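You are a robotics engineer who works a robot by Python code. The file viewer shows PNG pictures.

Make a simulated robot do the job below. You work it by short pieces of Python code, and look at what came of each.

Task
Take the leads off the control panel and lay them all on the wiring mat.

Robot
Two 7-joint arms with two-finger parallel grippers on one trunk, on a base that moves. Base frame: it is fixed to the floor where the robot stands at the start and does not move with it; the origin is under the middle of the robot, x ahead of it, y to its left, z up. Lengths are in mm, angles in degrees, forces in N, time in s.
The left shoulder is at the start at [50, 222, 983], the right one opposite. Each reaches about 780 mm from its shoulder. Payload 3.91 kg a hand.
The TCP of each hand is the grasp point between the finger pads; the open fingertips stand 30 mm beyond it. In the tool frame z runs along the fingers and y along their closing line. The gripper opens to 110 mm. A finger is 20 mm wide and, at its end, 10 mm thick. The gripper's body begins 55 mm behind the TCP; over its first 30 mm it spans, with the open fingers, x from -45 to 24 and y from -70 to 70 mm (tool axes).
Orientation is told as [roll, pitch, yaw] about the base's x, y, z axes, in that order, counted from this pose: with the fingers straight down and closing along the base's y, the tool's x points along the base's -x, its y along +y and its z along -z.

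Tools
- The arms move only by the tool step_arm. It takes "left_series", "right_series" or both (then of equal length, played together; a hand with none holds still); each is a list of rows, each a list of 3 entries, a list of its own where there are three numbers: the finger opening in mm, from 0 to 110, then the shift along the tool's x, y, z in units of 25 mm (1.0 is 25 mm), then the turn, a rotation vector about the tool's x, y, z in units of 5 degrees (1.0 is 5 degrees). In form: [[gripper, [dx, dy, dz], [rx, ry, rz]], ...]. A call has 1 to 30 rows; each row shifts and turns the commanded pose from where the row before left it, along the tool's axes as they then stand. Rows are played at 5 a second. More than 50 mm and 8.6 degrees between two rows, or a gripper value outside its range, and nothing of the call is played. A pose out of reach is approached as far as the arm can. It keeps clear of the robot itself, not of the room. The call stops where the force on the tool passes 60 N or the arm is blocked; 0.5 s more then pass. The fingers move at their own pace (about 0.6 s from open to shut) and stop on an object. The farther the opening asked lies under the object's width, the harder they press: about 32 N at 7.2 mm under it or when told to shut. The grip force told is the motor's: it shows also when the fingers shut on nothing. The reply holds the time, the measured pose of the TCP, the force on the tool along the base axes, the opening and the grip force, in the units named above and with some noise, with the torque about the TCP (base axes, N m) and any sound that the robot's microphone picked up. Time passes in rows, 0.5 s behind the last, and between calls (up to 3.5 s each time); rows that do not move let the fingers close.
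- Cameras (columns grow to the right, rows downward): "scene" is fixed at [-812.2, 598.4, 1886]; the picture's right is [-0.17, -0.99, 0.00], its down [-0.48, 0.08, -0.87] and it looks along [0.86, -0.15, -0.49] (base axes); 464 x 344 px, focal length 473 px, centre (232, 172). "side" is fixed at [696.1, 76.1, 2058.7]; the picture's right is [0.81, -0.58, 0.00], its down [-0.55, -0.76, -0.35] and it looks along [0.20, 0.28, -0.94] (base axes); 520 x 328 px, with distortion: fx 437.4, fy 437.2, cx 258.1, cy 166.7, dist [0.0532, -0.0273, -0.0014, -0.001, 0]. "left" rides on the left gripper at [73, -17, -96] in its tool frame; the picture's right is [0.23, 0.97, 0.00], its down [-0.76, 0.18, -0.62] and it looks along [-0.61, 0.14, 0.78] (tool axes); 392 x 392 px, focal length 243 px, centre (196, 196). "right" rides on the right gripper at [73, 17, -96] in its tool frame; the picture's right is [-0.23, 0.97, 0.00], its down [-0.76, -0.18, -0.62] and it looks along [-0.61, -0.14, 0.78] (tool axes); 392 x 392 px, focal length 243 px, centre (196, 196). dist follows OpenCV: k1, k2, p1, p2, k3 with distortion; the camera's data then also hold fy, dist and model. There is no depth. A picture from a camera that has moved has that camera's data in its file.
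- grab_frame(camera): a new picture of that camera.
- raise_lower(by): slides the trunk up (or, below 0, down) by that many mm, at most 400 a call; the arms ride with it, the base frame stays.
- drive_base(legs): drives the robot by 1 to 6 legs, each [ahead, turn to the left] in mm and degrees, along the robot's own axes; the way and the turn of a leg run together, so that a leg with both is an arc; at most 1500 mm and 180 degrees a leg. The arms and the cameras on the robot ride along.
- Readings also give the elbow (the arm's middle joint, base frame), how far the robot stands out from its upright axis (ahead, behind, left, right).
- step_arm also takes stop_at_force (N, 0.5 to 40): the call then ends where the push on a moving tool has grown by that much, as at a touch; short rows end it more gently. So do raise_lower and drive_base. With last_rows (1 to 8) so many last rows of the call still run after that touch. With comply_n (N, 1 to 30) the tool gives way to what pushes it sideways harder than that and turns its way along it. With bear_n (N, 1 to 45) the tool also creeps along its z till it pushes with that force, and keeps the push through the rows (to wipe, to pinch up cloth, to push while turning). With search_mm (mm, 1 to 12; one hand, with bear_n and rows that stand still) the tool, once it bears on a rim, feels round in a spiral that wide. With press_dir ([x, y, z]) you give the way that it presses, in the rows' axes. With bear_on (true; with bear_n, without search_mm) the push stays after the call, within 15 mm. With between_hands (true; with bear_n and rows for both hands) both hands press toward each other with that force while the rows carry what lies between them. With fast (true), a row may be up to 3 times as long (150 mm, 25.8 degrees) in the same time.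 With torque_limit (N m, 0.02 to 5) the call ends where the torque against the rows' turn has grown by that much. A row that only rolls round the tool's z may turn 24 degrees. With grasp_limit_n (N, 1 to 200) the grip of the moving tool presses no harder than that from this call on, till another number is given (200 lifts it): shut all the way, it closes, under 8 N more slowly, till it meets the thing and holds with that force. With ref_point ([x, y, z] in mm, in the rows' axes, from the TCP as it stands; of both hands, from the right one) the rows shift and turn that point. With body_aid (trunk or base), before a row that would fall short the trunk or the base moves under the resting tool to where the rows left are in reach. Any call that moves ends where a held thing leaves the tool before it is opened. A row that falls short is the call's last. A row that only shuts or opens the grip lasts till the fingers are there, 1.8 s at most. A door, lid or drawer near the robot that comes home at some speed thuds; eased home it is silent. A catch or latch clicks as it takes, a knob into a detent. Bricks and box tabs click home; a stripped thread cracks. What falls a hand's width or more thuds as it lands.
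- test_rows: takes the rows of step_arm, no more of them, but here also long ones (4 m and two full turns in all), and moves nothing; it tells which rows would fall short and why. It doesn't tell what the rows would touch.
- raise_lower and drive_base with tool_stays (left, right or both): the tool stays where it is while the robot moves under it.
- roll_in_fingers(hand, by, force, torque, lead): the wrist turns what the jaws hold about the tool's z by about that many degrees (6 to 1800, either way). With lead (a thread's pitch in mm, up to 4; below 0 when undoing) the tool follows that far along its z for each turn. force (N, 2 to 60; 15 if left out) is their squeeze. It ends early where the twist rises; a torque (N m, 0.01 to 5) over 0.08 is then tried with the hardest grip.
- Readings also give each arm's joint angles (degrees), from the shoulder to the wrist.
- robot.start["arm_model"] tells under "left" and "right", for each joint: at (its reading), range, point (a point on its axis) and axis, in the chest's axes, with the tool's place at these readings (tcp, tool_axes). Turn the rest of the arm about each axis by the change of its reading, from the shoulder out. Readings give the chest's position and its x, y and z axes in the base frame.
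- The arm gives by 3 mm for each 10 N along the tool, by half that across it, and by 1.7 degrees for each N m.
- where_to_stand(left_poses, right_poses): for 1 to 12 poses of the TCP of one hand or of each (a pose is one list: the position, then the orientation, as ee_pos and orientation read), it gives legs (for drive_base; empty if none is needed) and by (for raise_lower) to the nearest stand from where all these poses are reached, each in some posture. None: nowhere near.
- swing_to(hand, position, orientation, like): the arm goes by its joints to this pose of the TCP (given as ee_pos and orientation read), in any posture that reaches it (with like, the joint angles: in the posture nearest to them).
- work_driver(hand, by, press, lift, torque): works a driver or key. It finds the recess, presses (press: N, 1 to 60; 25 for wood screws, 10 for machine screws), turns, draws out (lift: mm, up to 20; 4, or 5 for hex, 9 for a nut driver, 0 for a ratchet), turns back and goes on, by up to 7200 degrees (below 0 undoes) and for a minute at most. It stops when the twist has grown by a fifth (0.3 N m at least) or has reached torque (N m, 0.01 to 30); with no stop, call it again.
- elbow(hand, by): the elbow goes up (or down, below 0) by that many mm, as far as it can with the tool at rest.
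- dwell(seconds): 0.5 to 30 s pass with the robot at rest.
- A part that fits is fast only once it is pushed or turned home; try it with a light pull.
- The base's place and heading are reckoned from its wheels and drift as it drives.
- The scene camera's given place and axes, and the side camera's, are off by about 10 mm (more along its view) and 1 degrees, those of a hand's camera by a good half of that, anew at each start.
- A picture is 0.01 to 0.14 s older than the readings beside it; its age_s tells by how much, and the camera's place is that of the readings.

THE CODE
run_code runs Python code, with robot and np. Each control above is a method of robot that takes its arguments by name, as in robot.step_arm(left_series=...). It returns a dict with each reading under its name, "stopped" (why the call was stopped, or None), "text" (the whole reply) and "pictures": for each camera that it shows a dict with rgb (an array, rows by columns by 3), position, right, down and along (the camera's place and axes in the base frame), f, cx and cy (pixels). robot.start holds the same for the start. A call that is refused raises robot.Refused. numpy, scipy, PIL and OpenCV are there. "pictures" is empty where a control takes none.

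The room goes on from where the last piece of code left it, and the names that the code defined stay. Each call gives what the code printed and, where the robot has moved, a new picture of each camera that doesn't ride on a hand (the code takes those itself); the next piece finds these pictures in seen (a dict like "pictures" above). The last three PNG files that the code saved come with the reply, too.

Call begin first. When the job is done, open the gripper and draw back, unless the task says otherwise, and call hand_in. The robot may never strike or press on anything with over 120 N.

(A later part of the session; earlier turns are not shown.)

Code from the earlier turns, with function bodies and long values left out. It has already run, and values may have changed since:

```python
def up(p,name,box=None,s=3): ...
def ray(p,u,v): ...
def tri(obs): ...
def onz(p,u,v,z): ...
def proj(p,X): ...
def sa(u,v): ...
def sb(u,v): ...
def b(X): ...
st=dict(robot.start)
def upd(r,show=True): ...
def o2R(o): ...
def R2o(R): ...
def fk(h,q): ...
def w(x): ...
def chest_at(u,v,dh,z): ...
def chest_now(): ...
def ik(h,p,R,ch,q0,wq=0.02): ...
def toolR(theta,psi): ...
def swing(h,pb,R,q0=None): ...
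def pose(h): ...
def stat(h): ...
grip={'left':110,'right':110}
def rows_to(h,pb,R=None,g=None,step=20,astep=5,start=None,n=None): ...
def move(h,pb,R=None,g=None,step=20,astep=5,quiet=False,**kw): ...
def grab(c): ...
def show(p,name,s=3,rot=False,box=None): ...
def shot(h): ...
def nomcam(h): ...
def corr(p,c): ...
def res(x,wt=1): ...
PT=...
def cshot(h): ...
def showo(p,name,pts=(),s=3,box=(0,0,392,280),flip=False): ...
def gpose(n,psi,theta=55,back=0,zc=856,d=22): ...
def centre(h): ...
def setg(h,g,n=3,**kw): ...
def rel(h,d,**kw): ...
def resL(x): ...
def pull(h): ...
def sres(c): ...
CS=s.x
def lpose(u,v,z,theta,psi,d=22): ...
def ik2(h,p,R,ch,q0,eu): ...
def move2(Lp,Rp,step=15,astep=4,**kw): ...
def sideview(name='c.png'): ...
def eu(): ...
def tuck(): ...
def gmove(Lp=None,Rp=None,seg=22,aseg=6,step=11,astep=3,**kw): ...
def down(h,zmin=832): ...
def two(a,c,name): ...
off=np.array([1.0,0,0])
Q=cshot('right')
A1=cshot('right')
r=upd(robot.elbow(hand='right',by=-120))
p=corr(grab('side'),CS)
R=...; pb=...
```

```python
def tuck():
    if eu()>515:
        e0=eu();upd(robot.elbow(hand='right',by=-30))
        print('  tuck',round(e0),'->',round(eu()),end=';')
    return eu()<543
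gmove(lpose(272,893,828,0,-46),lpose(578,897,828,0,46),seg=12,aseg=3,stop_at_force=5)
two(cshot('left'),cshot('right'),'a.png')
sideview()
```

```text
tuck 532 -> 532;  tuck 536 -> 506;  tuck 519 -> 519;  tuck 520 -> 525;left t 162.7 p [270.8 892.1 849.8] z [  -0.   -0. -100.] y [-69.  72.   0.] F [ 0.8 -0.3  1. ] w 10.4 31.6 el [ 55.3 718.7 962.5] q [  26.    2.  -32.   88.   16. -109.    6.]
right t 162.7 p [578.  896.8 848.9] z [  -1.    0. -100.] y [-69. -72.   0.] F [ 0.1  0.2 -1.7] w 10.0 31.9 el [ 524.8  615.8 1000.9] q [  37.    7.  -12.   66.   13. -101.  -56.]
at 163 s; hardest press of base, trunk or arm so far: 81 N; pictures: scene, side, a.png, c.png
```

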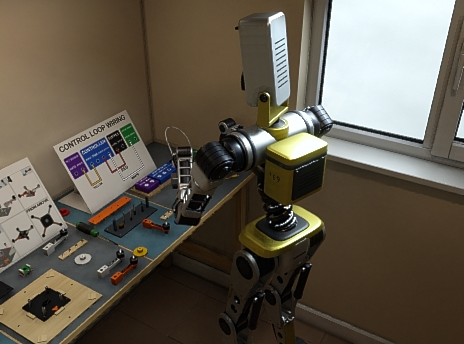

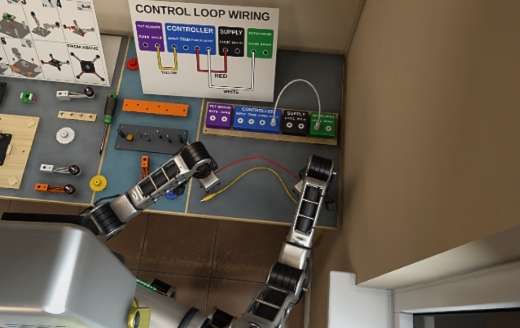

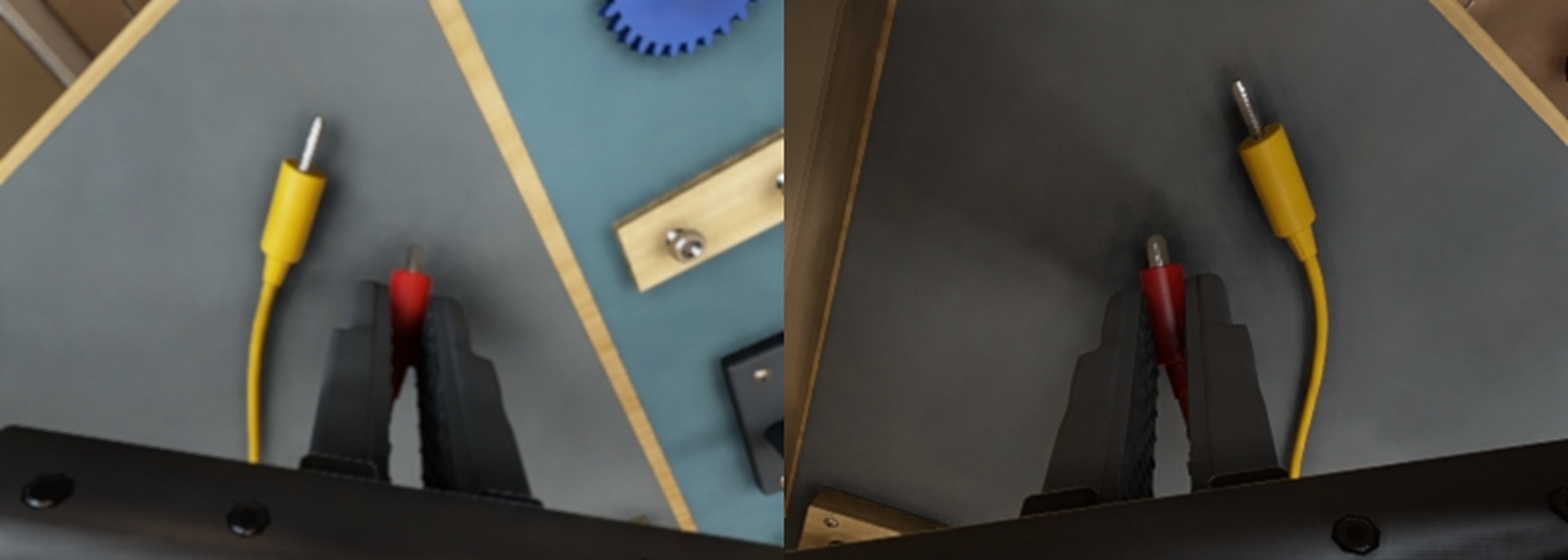

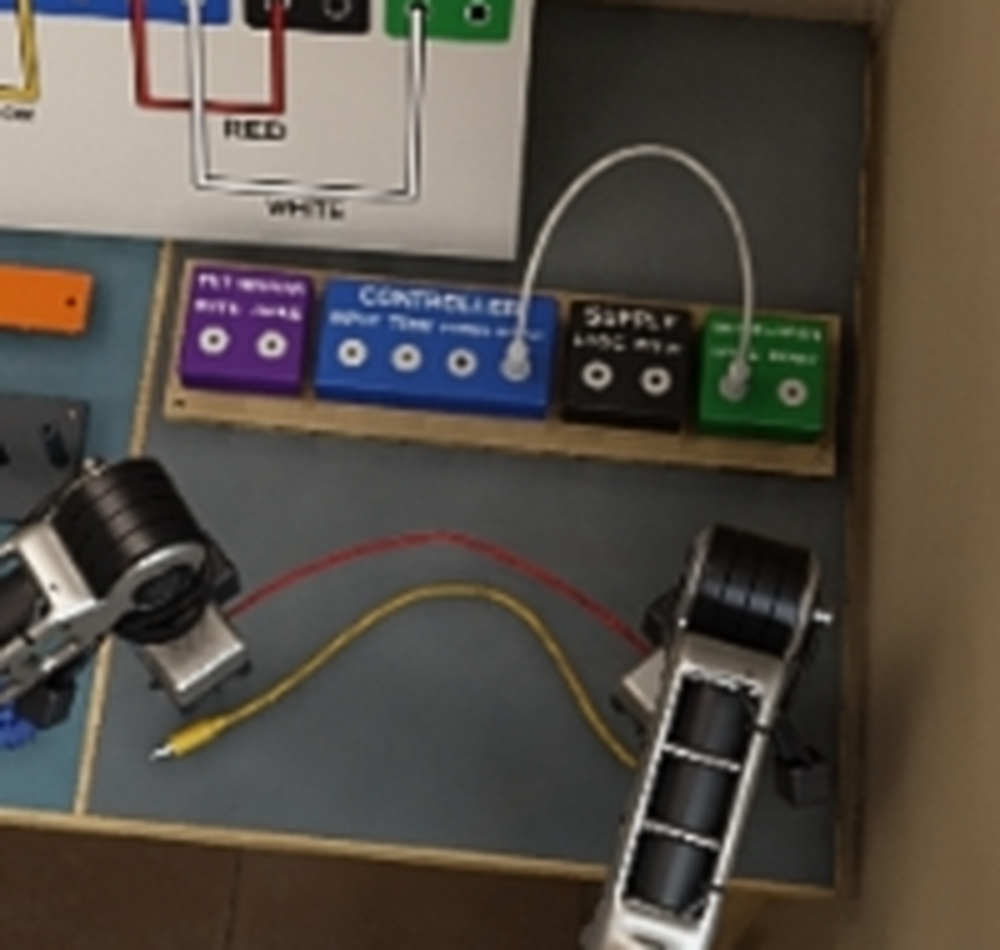

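```python
down('left',831);down('right',831)
setg('left',16,n=4);setg('right',16,n=4)
two(cshot('left'),cshot('right'),'a.png')
setg('left',24);setg('right',24)
pl,Rl=pose('left');pr,Rr=pose('right')
gmove((pl+[0,0,25],Rl),(pr+[0,0,25],Rr),seg=13)
two(cshot('left'),cshot('right'),'b.png')
p=sideview()
```

```text
STOPPED stopped in row 10 (left hand): the force on the tool changed by as much as was asked; the commanded pose now lies on the row's line, as far along as the tool got
left t 165.2 p [271.5 894.3 837.8] z [  -0.   -0. -100.] y [-69.  72.   0.] F [-0.5 -0.5  0.1] w 10.4 31.3 el [ 54.9 718.3 963.5] q [  26.    2.  -32.   87.   16. -107.    6.]
STOPPED stopped in row 9 (right hand): the force on the tool changed by as much as was asked; the commanded pose now lies on the row's line, as far along as the tool got
right t 167.6 p [577.8 897.1 838.1] z [  -1.    0. -100.] y [-69. -72.   0.] F [ 0.1 -0.3  0.4] w 10.0 31.1 el [ 523.3  611.8 1000.7] q [  37.    7.  -12.   64.   13. -100.  -56.]
left t 168.8 p [271.4 894.2 837.8] z [  -0.   -0. -100.] y [-70.  72.   0.] F [ 0.1 -0.2 -1. ] w 16.3 0.1 el [ 54.9 718.3 963.5] q [  26.    2.  -32.   87.   16. -107.    6.]
right t 170.0 p [578.3 897.1 838.1] z [  -1.    0. -100.] y [-69. -72.   0.] F [ 0.6 -0.2 -0.8] w 16.3 0.1 el [ 523.3  611.8 1000.7] q [  37.    7.  -12.   64.   13. -100.  -56.]
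left t 171.0 p [271.4 894.2 837.8] z [  -0.   -0. -100.] y [-70.  72.   0.] F [-0.1 -0.8 -0.4] w 24.4 0.1 el [ 54.9 718.3 963.5] q [  26.    2.  -32.   87.   16. -107.    6.]
right t 172.0 p [578.3 897.1 838.1] z [  -1.    0. -100.] y [-69. -72.   0.] F [0.3 0.8 0.5] w 24.3 0.1 el [ 523.3  611.8 1000.7] q [  37.    7.  -12.   64.   13. -100.  -56.]
  tuck 523 -> 523;  tuck 523 -> 523;left t 174.7 p [272.5 893.7 863. ] z [  -0.   -0. -100.] y [-69.  72.   0.] F [-0.8  0.3 -0.2] w 24.4 0.0 el [ 59.8 724.4 965.3] q [  27.    2.  -32.   90.   17. -112.    6.]
right t 174.7 p [577.5 897.2 865.1] z [  -1.    0. -100.] y [-69. -72.   0.] F [-0.2 -0.1  0.6] w 24.3 0.1 el [ 524.4  620.2 1002.5] q [  38.    7.  -12.   68.   14. -104.  -56.]
at 175 s; hardest press of base, trunk or arm so far: 81 N; pictures: scene, side, a.png, b.png, c.png
```

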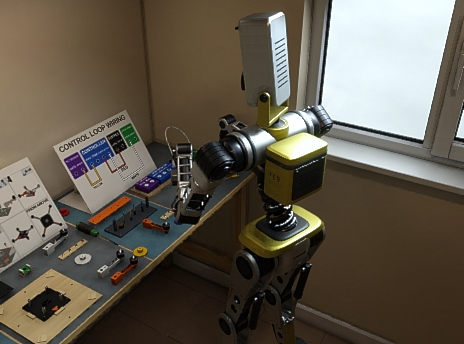

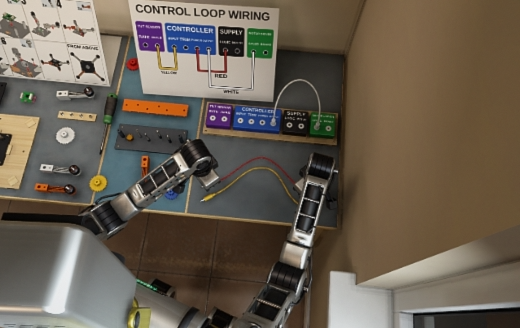

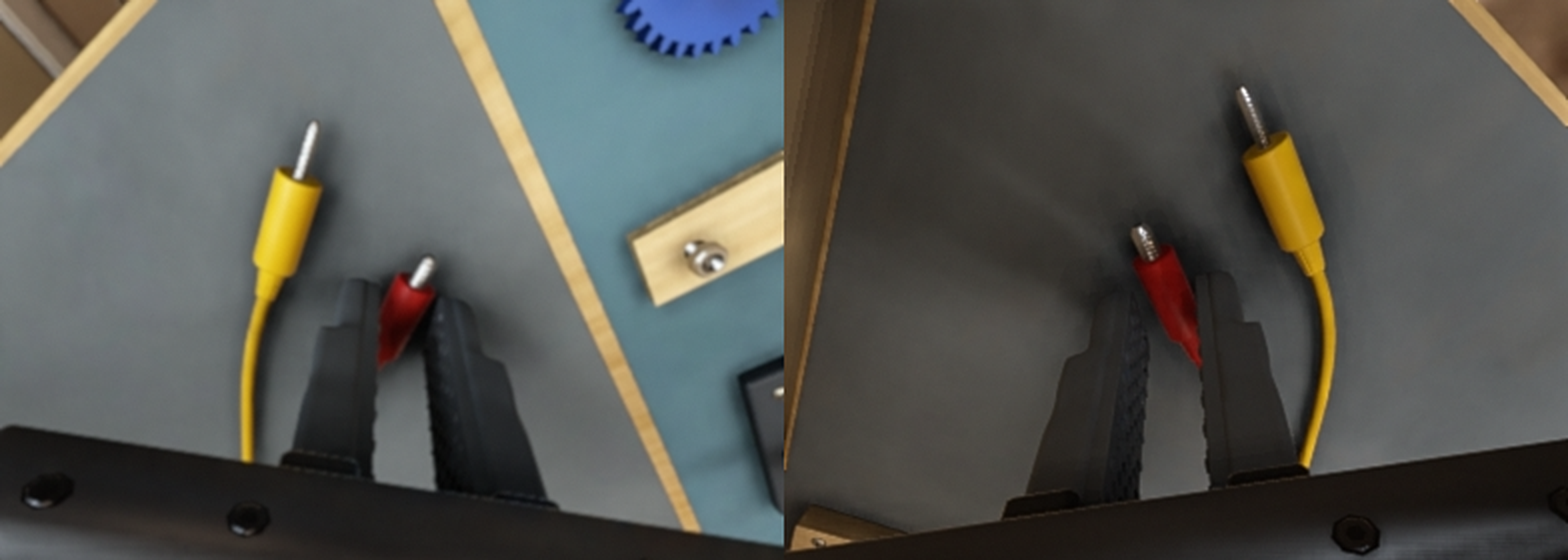

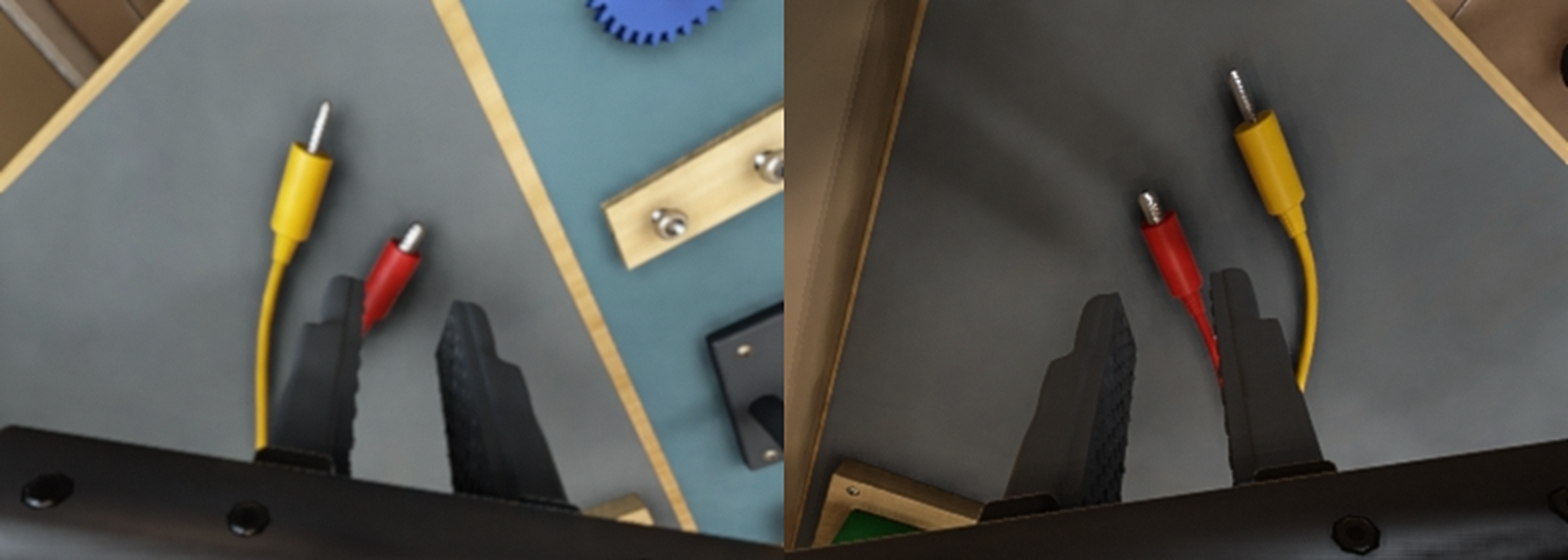

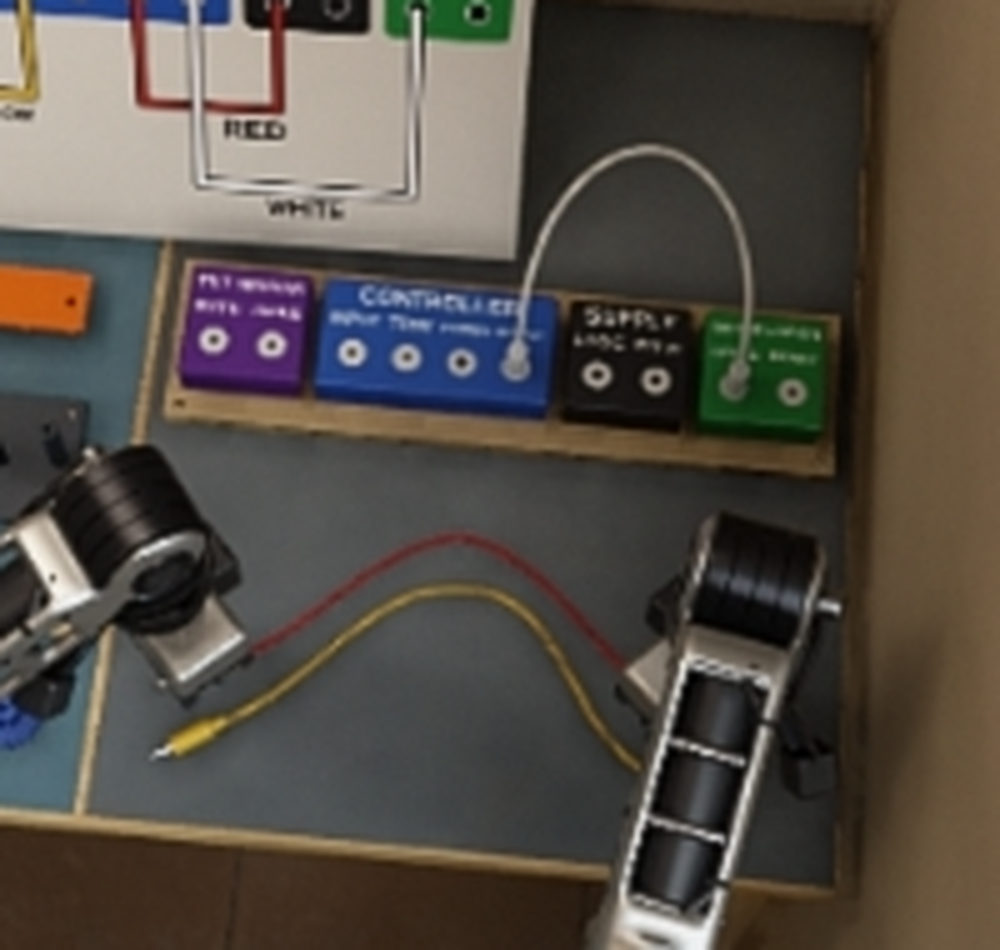

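```python
gmove(([280,930,940],toolR(25,-30)),([535,910,940],toolR(25,5)),seg=20,aseg=6)
gmove(([300,960,975],toolR(45,-25)),([560,920,985],toolR(40,0)),seg=30,aseg=8)
upd(robot.raise_lower(by=-35))
move('left',*gpose('w1',-28,back=70,zc=862),g=28,step=15)
Q=cshot('left');showo(Q,'a.png',[PT[n] for n in('y2','trim','r1','tw1','w1','r2','motor')]+centre('left'))
```

```text
tuck 524 -> 524;  tuck 521 -> 521;left t 183.0 p [280.2 930.4 940. ] z [ 22.  36. -91.] y [-87.  50.  -1.] F [ 0.3 -0.7 -0.2] w 24.4 0.0 el [ 47.9 710.3 959.2] q [  24.    3.  -28.  107.    7. -103.   19.]
right t 183.0 p [535.8 909.6 940.4] z [ -4.  42. -91.] y [-100.   -9.    0.] F [0.  0.1 0.5] w 24.3 0.1 el [460.  594.5 966.8] q [  27.   -4.    0.   96.    6. -100.  -20.]
left t 186.2 p [301.5 958.8 974. ] z [ 30.  64. -71.] y [-90.  43.  -0.] F [0.1 0.3 0.5] w 24.4 0.0 el [ 41.2 703.9 953.4] q [ 22.   4. -31. 110.  -5. -86.  26.]
right t 186.2 p [560.3 919.9 985.6] z [  0.  64. -77.] y [-100.   -0.   -0.] F [-0.9 -0.2  0. ] w 24.3 0.0 el [462.3 585.1 964.8] q [ 26.  -4.   5. 104.   9. -92. -19.]
left t 189.8 p [ 413.3 1032.7  915.7] z [ 38.  72. -57.] y [-88.  47.  -0.] F [-0.3 -0.6  0. ] w 28.5 0.0 el [112.5 730.8 956.5] q [ 34.  -7. -35.  76. -12. -59.  32.]
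at 190 s; hardest press of base, trunk or arm so far: 81 N; pictures: scene, side, a.png
```

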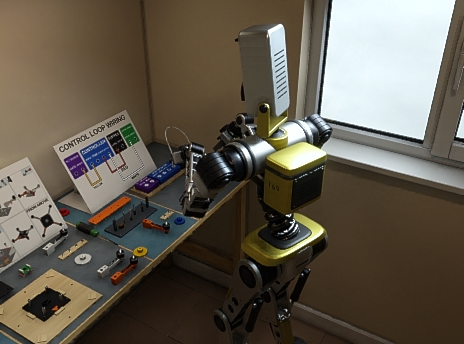

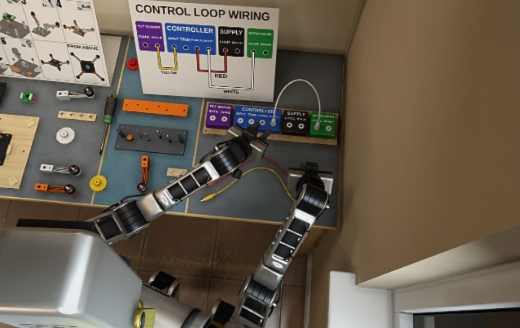

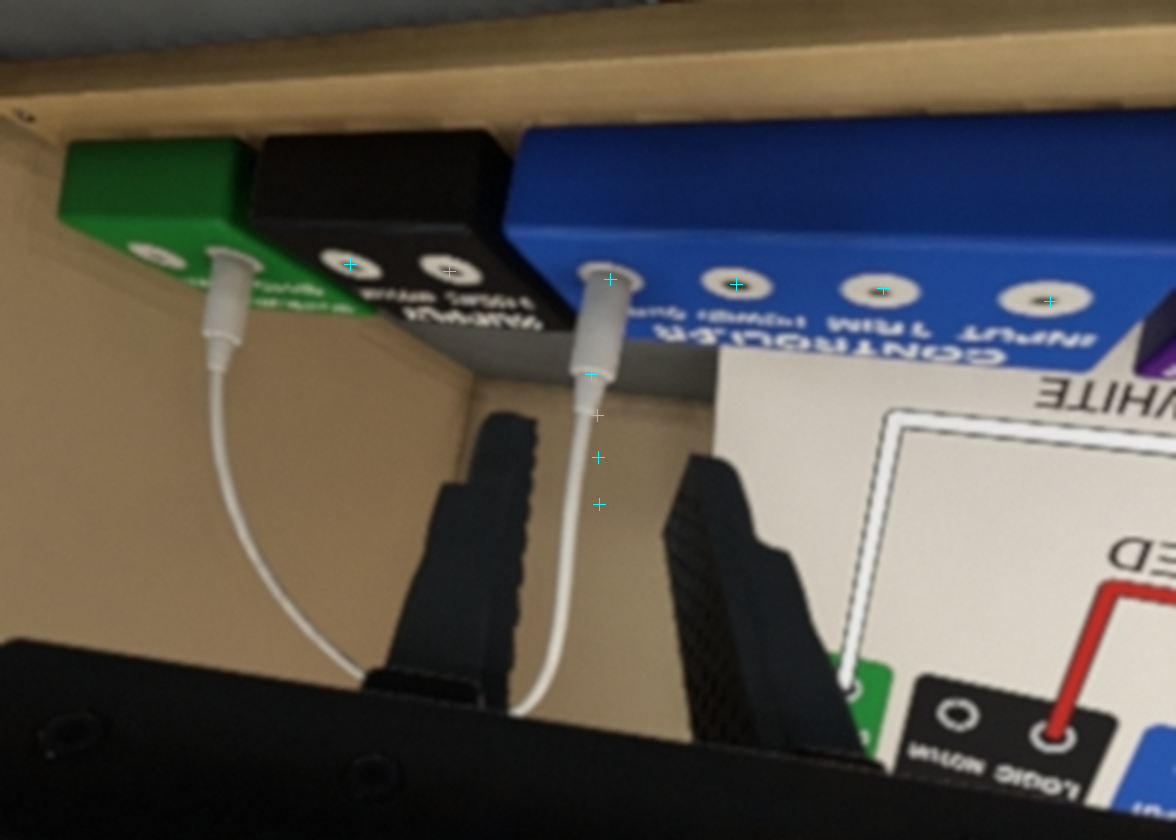

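```python
move('left',*gpose('w1',-28,back=25,zc=857),step=10,stop_at_force=5)
move('left',*gpose('w1',-28,zc=857),step=5,stop_at_force=4)
Q=cshot('left');showo(Q,'a.png',[PT[n] for n in('trim','r1','tw1','w1','r2','motor')]+centre('left')[:1])
```

```text
left t 192.2 p [ 432.  1067.3  883.5] z [ 38.  72. -58.] y [-88.  47.   1.] F [-0.7 -0.3  0.3] w 28.5 0.1 el [135.1 750.5 977.3] q [ 40. -10. -34.  58. -14. -48.  34.]
left t 193.5 p [ 440.7 1085.8  868.5] z [ 38.  72. -57.] y [-88.  47.  -0.] F [-0.6  0.5 -0.7] w 28.5 0.1 el [152.1 759.6 997. ] q [ 45. -13. -33.  46. -14. -41.  36.]
at 194 s; hardest press of base, trunk or arm so far: 81 N; pictures: scene, side, a.png
```

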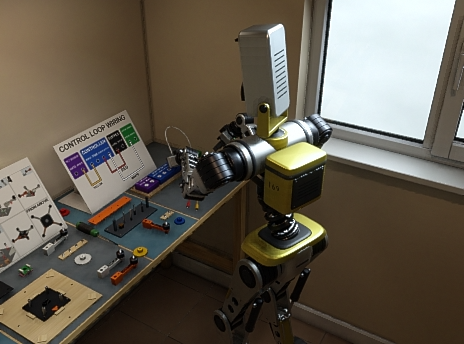

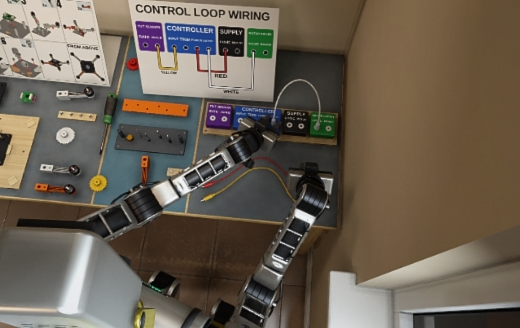

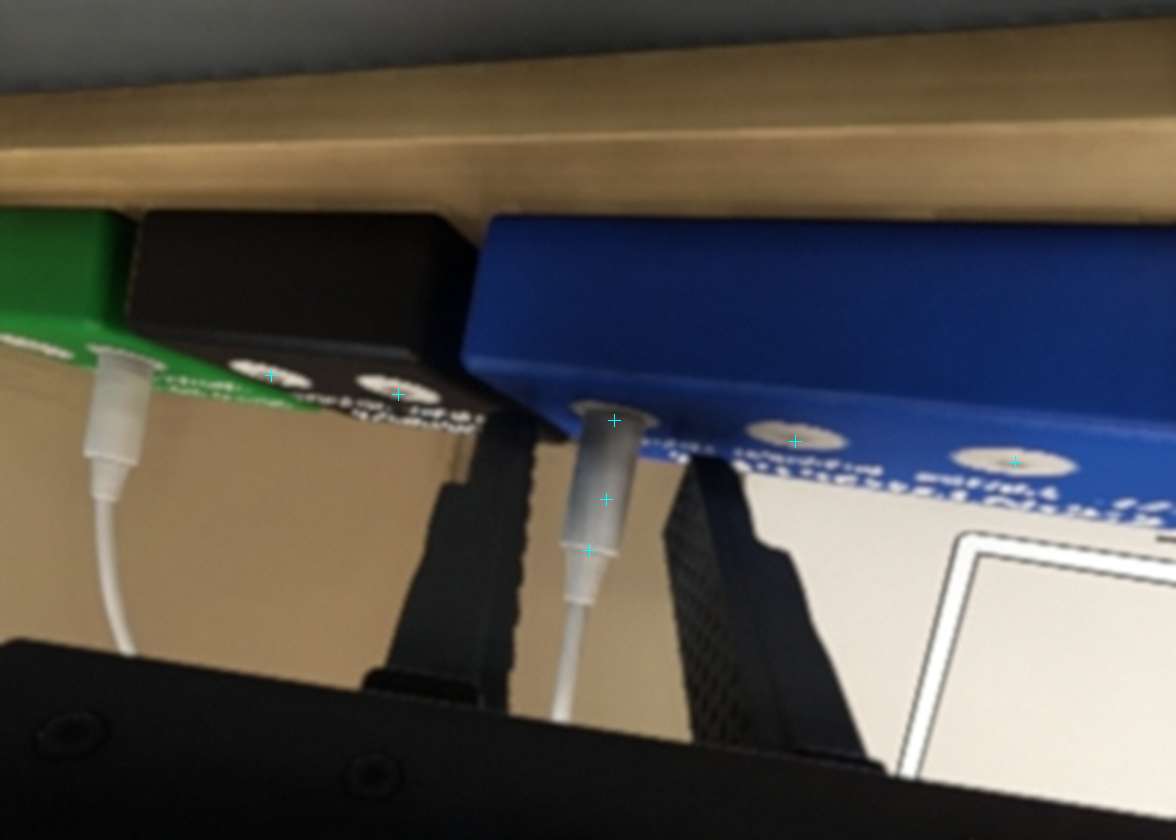

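```python
r=pull('left')
A1=cshot('left')
if r is not None and not r['stopped']:
    move('left',[410,1035,915],step=10,stop_at_force=8)
    move('left',[378,1005,915],toolR(45,-32),step=12,stop_at_force=8)
    A2=cshot('left');two(A1,A2,'a.png')
    grip['right']=28
    gmove(None,gpose('w2',-12,back=70,zc=862),seg=25,stop_at_force=8)
    Q=cshot('right');showo(Q,'b.png',[PT[n] for n in('r2','tw2','motor','w2','brake')]+centre('right'))
sideview()
```

```text
left t 194.5 p [ 442.3 1083.4  869.2] z [ 38.  72. -57.] y [-88.  47.  -0.] F [ 1.1  0.2 -0.4] w 10.8 31.7 el [152.1 759.6 997. ] q [ 45. -13. -33.  46. -14. -41.  36.]
>> heard: pop
left t 197.2 p [ 441.6 1085.8  904.7] z [ 38.  72. -57.] y [-88.  47.  -0.] F [ 0.4 -1.5 -0.2] w 10.8 32.2 el [145.5 763.5 999.2] q [ 45. -12. -32.  52. -12. -47.  32.]
left t 200.0 p [ 408.6 1033.2  914.7] z [ 38.  72. -57.] y [-88.  47.  -0.] F [0.8 0.4 0.1] w 10.8 32.4 el [104.7 735.1 950.4] q [ 34.  -6. -35.  77. -11. -59.  32.]
left t 202.1 p [ 378.7 1004.9  916.4] z [ 38.  60. -71.] y [-84.  54.   0.] F [ 0.1 -0.2  0.3] w 10.8 32.0 el [ 87.1 736.3 946.5] q [ 32.  -2. -34.  87.  -0. -73.  22.]
right t 209.0 p [ 569.5 1027.7  914.7] z [ 17.  80. -58.] y [-98.  21.   0.] F [-0.4  0.8  0.4] w 28.5 0.0 el [440.8 615.5 949.5] q [ 31.  -9.   4.  79.  -2. -55. -10.]
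at 209 s; hardest press of base, trunk or arm so far: 81 N; pictures: scene, side, a.png, b.png, c.png
```

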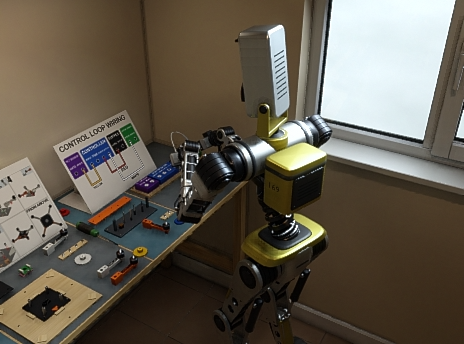

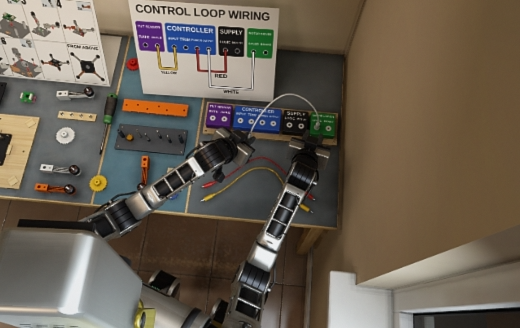

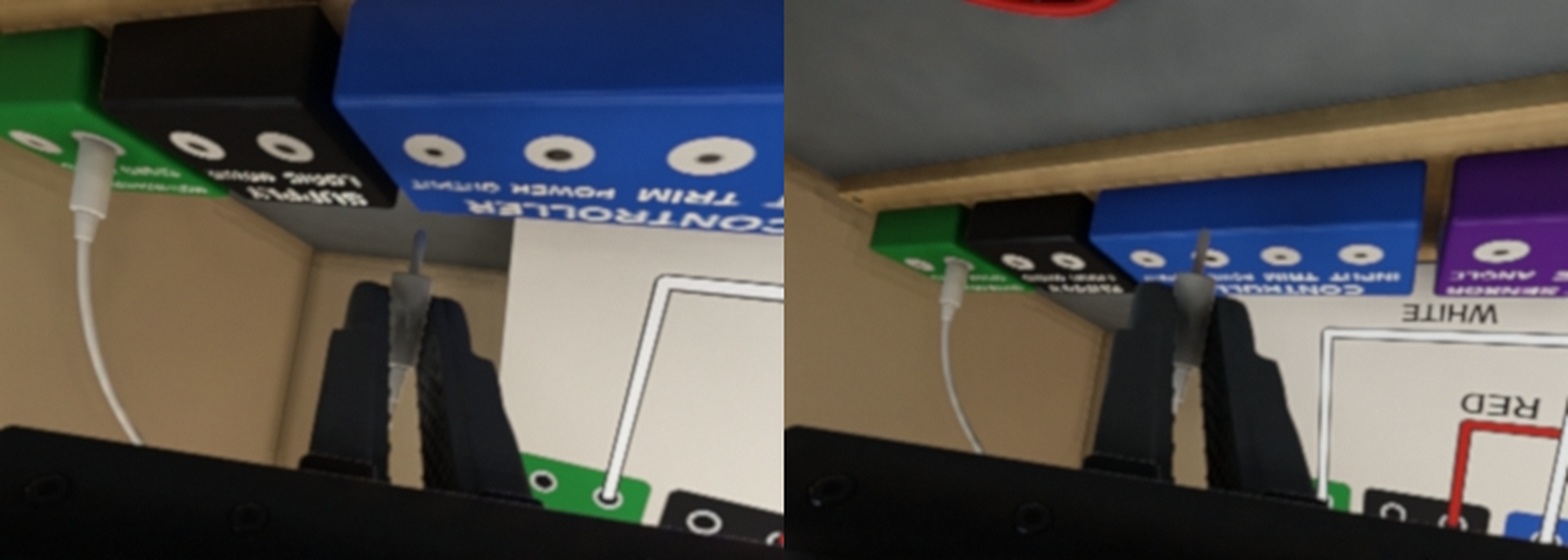

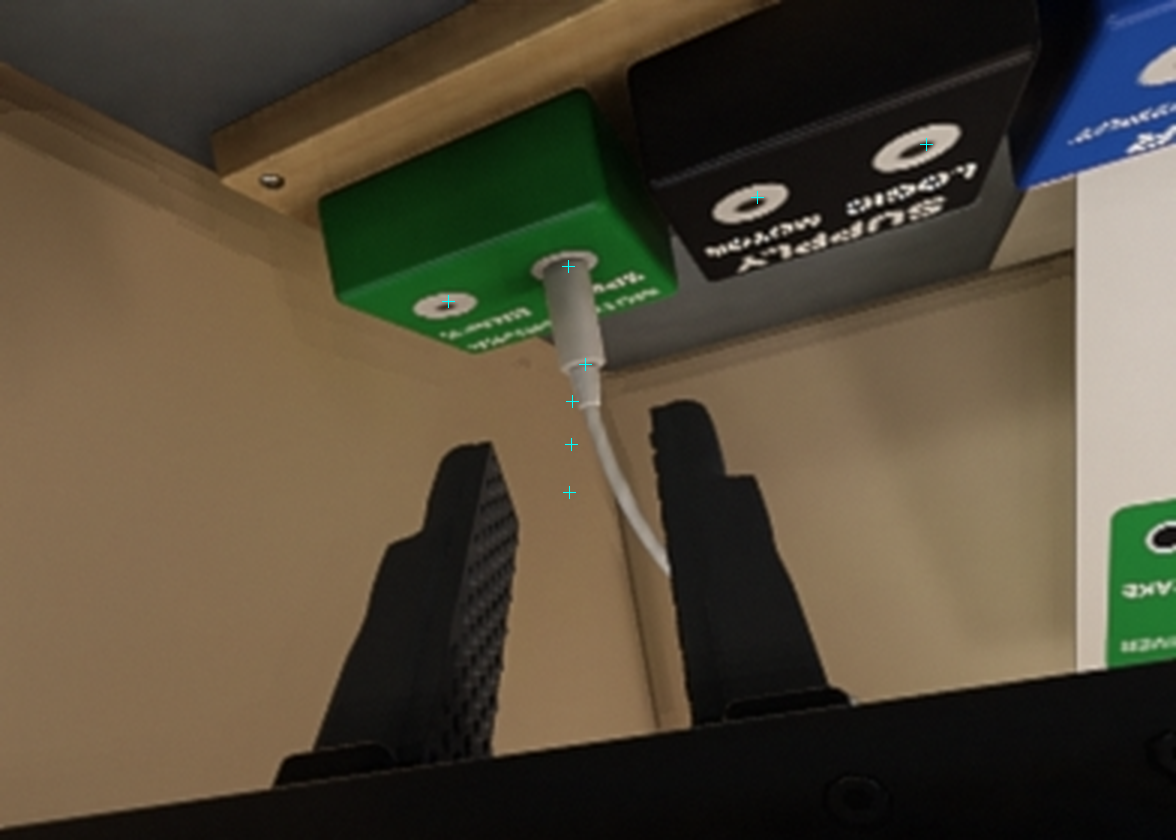

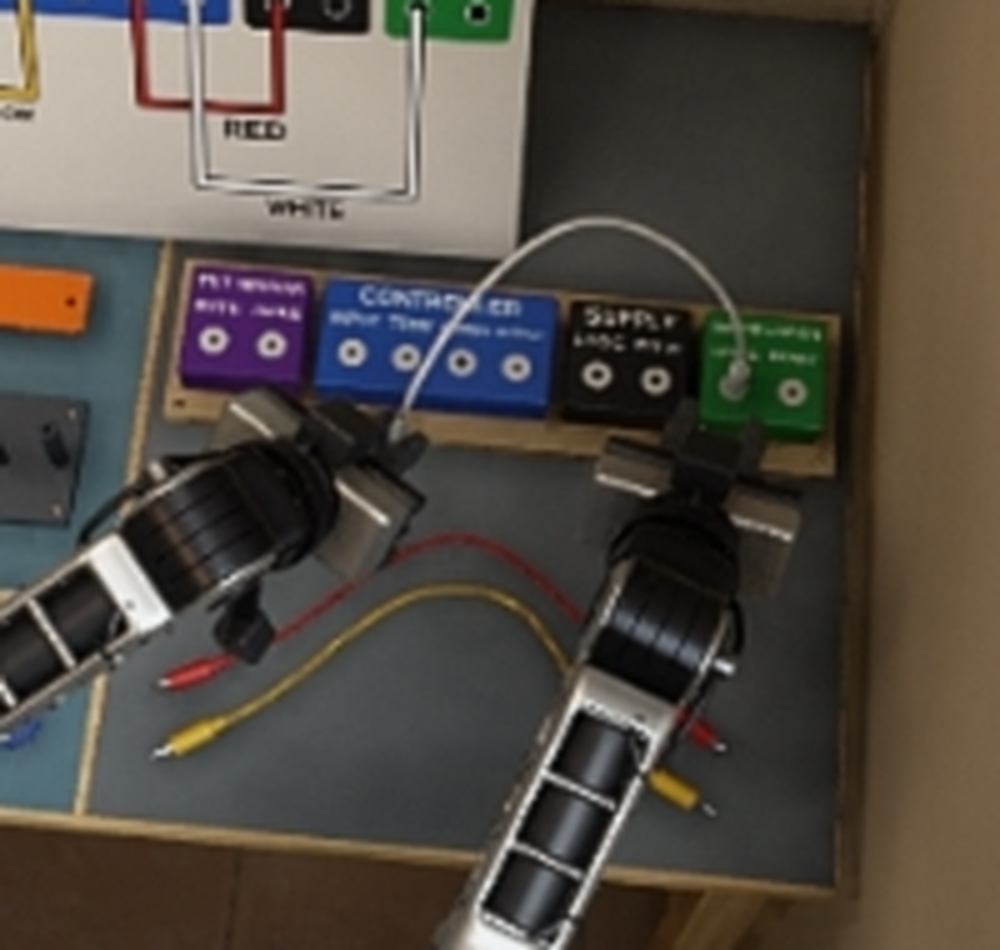

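```python
off=np.array([0.8,0,0])
pb,R=gpose('w2',-12,back=25,zc=857);move('right',pb+off,R,step=10,stop_at_force=5)
pb,R=gpose('w2',-12,zc=857);move('right',pb+off,R,step=5,stop_at_force=4)
Q=cshot('right');showo(Q,'a.png',[PT[n] for n in('r2','tw2','motor','w2','brake')]+centre('right')[:1])
```

```text
right t 211.6 p [ 575.1 1066.   883.3] z [ 17.  80. -58.] y [-98.  21.   0.] F [ 0.5  0.3 -0.6] w 28.5 0.0 el [456.2 642.2 968.8] q [ 38.  -8.   5.  61.  -2. -44.  -9.]
right t 212.9 p [ 578.9 1084.6  870.9] z [ 17.  80. -57.] y [-98.  21.   1.] F [ 0.8  0.  -0.3] w 28.5 0.1 el [465.7 654.5 986.8] q [ 43.  -8.   5.  50.  -1. -38.  -9.]
at 213 s; hardest press of base, trunk or arm so far: 81 N; pictures: scene, side, a.png
```

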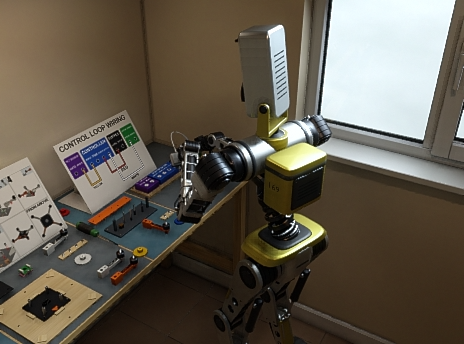

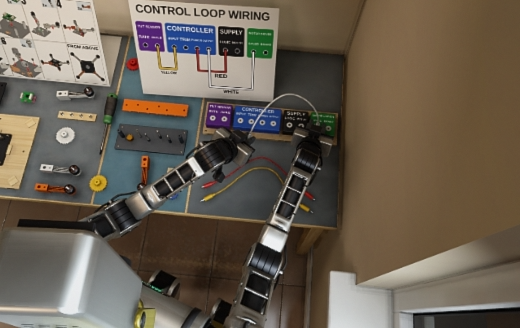

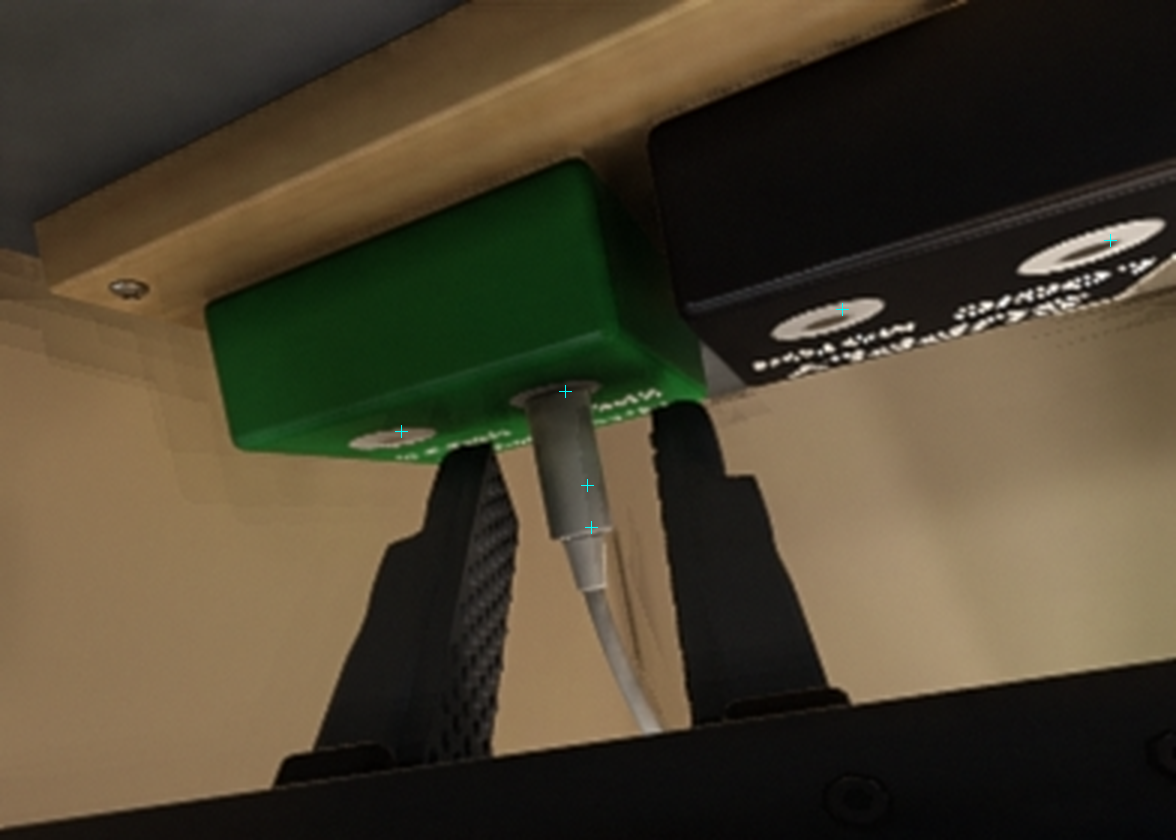

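```python
rel('right',[1.5,0,-1.2])
r=pull('right')
A1=cshot('right')
if r is not None and not r['stopped']:
    gmove(lpose(335,990,905,38,-35),lpose(560,1020,910,42,-5),stop_at_force=8)
    upd(robot.raise_lower(by=25))
    gmove(lpose(285,945,885,15,-44),lpose(550,950,885,13,25),seg=15,aseg=4,stop_at_force=8)
    two(A1,cshot('right'),'a.png')
p=sideview()
print([b(onz(p,170+u/5,50+v/5,803)) for u,v in((160,684),(460,538),(722,748))])
```

```text
right t 213.4 p [ 582.1 1085.1  869.5] z [ 17.  80. -57.] y [-98.  21.   1.] F [-1.1  0.2 -0.9] w 28.5 0.1 el [467.4 656.1 986. ] q [ 43.  -7.   5.  50.  -1. -38.  -9.]
right t 214.4 p [ 581.3 1085.6  870.2] z [ 17.  80. -57.] y [-98.  21.   1.] F [-2.2  0.3  0.7] w 10.8 32.2 el [467.4 656.1 986. ] q [ 43.  -7.   5.  50.  -1. -38.  -9.]
>> heard: pop
right t 217.2 p [ 581.8 1085.8  906.4] z [ 17.  80. -57.] y [-98.  21.   0.] F [1.1 0.  0. ] w 10.8 31.8 el [462.  661.  989.9] q [ 44.  -8.   5.  56.  -2. -44.  -8.]
left t 222.4 p [326.1 978.6 921.9] z [ 36.  51. -79.] y [-82.  57.  -0.] F [ 0.6 -0.4 -1. ] w 10.8 32.5 el [ 55.5 730.5 937.4] q [ 29.   3. -31.  99.   7. -85.  18.]
right t 222.4 p [ 559.4 1005.5  927. ] z [  5.  67. -74.] y [-100.    8.    0.] F [-0.6 -0.7  0.3] w 10.8 31.7 el [451.8 627.7 959.6] q [ 35.  -8.   4.  81.   2. -75. -15.]
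left t 233.2 p [282.  939.9 906.2] z [ 19.  18. -96.] y [-72.  69.  -1.] F [-0.4 -0.1 -1.4] w 10.8 32.5 el [ 39.  743.1 965.2] q [  31.    6.  -30.   96.   20. -104.    9.]
right t 233.2 p [551.6 945.  907.1] z [ -9.  21. -97.] y [-91. -42.  -0.] F [ 0.5  0.  -0.5] w 10.7 31.7 el [ 498.   638.6 1003.6] q [  42.    0.   -3.   71.   11. -102.  -37.]
[array([258.8, 885.8, 803. ]), array([426.9, 999.5, 803. ]), array([596.1, 884.4, 803. ])]
at 233 s; hardest press of base, trunk or arm so far: 81 N; pictures: scene, side, a.png, c.png
```

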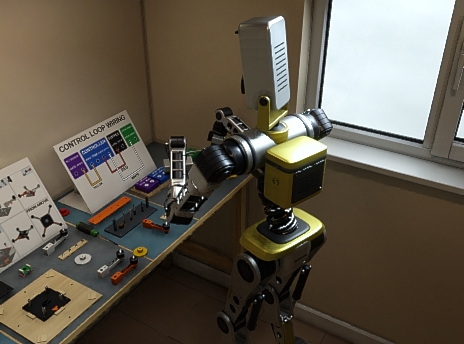

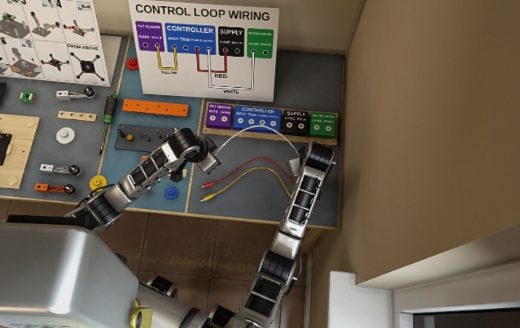

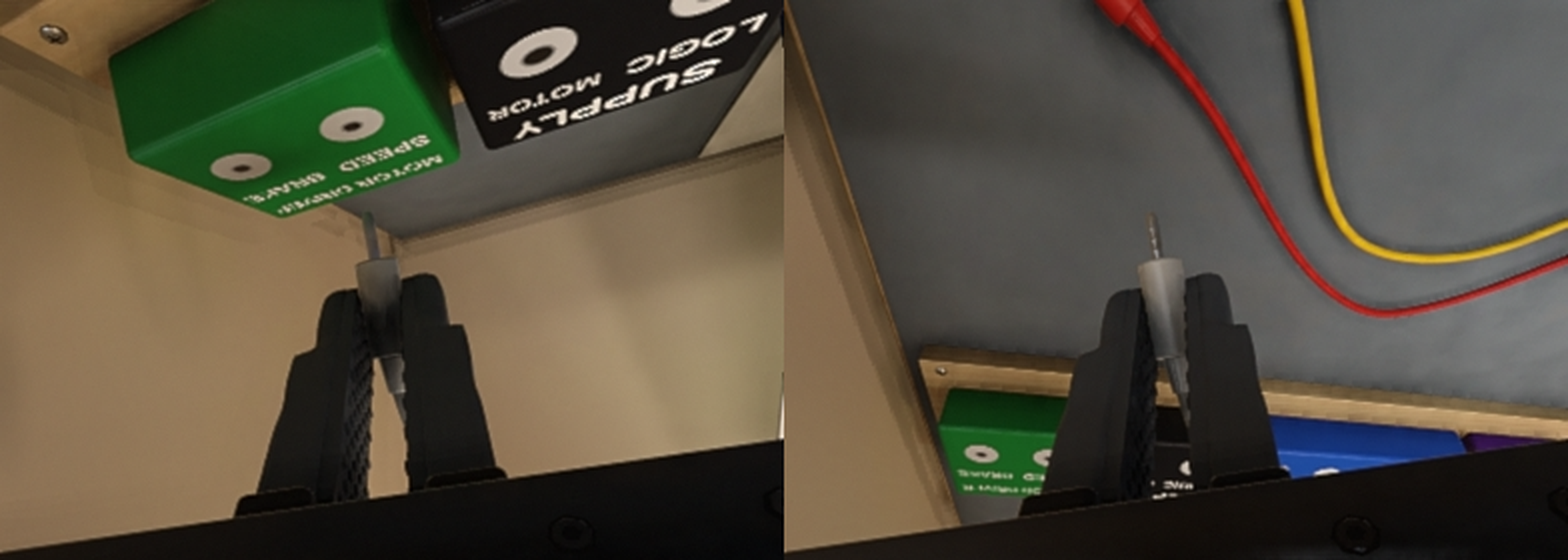

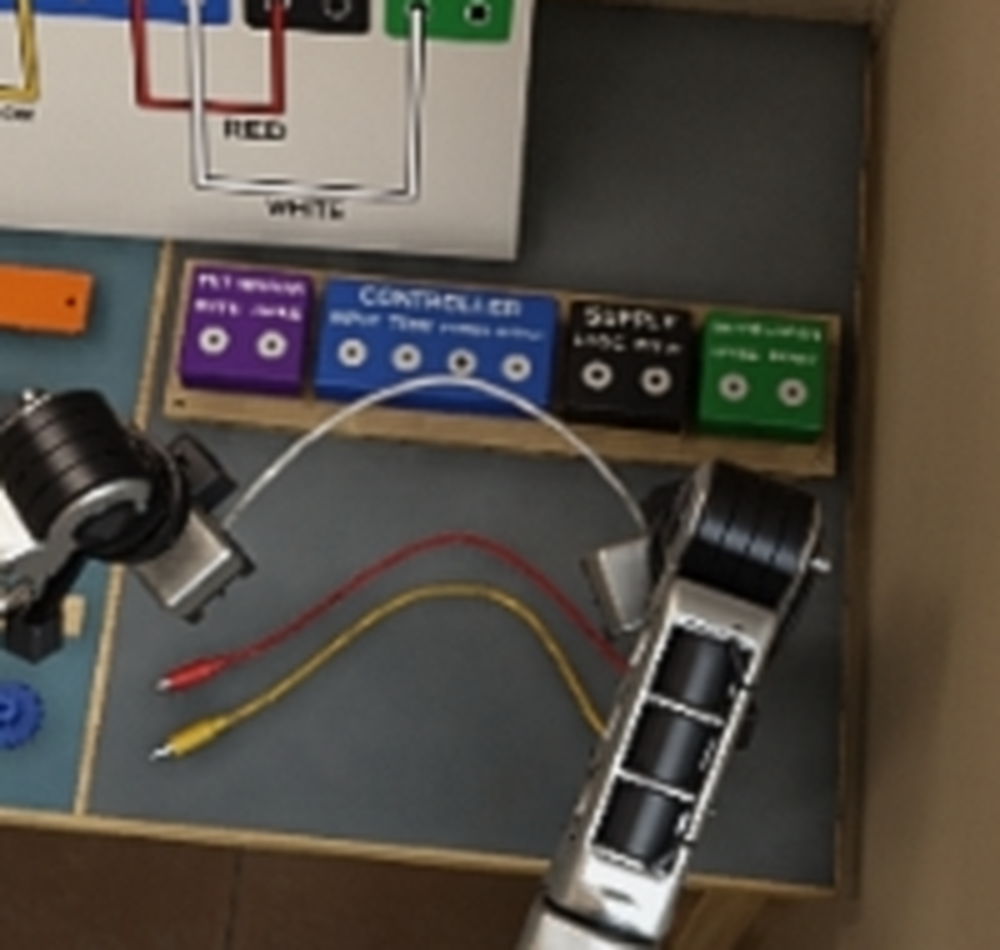

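```python
gmove(lpose(270,928,830,0,-48),lpose(582,932,830,0,46),seg=12,aseg=3,stop_at_force=5)
two(cshot('left'),cshot('right'),'a.png')
p=sideview()
```

```text
tuck 515 -> 515;  tuck 517 -> 513;  tuck 520 -> 520;  tuck 520 -> 520;left t 242.2 p [269.4 927.7 851.7] z [   0.    0. -100.] y [-67.  74.  -0.] F [ 0.2  0.7 -0.2] w 10.8 32.2 el [ 53.1 749.4 970.2] q [  33.    5.  -33.   83.   22. -108.    4.]
right t 242.2 p [582.3 932.5 851.1] z [   0.    0. -100.] y [-69. -72.  -0.] F [-0.   0.6  0.4] w 10.7 32.2 el [ 520.6  648.4 1020.8] q [ 46.   4. -12.  53.  12. -98. -57.]
at 242 s; hardest press of base, trunk or arm so far: 81 N; pictures: scene, side, a.png, c.png
```

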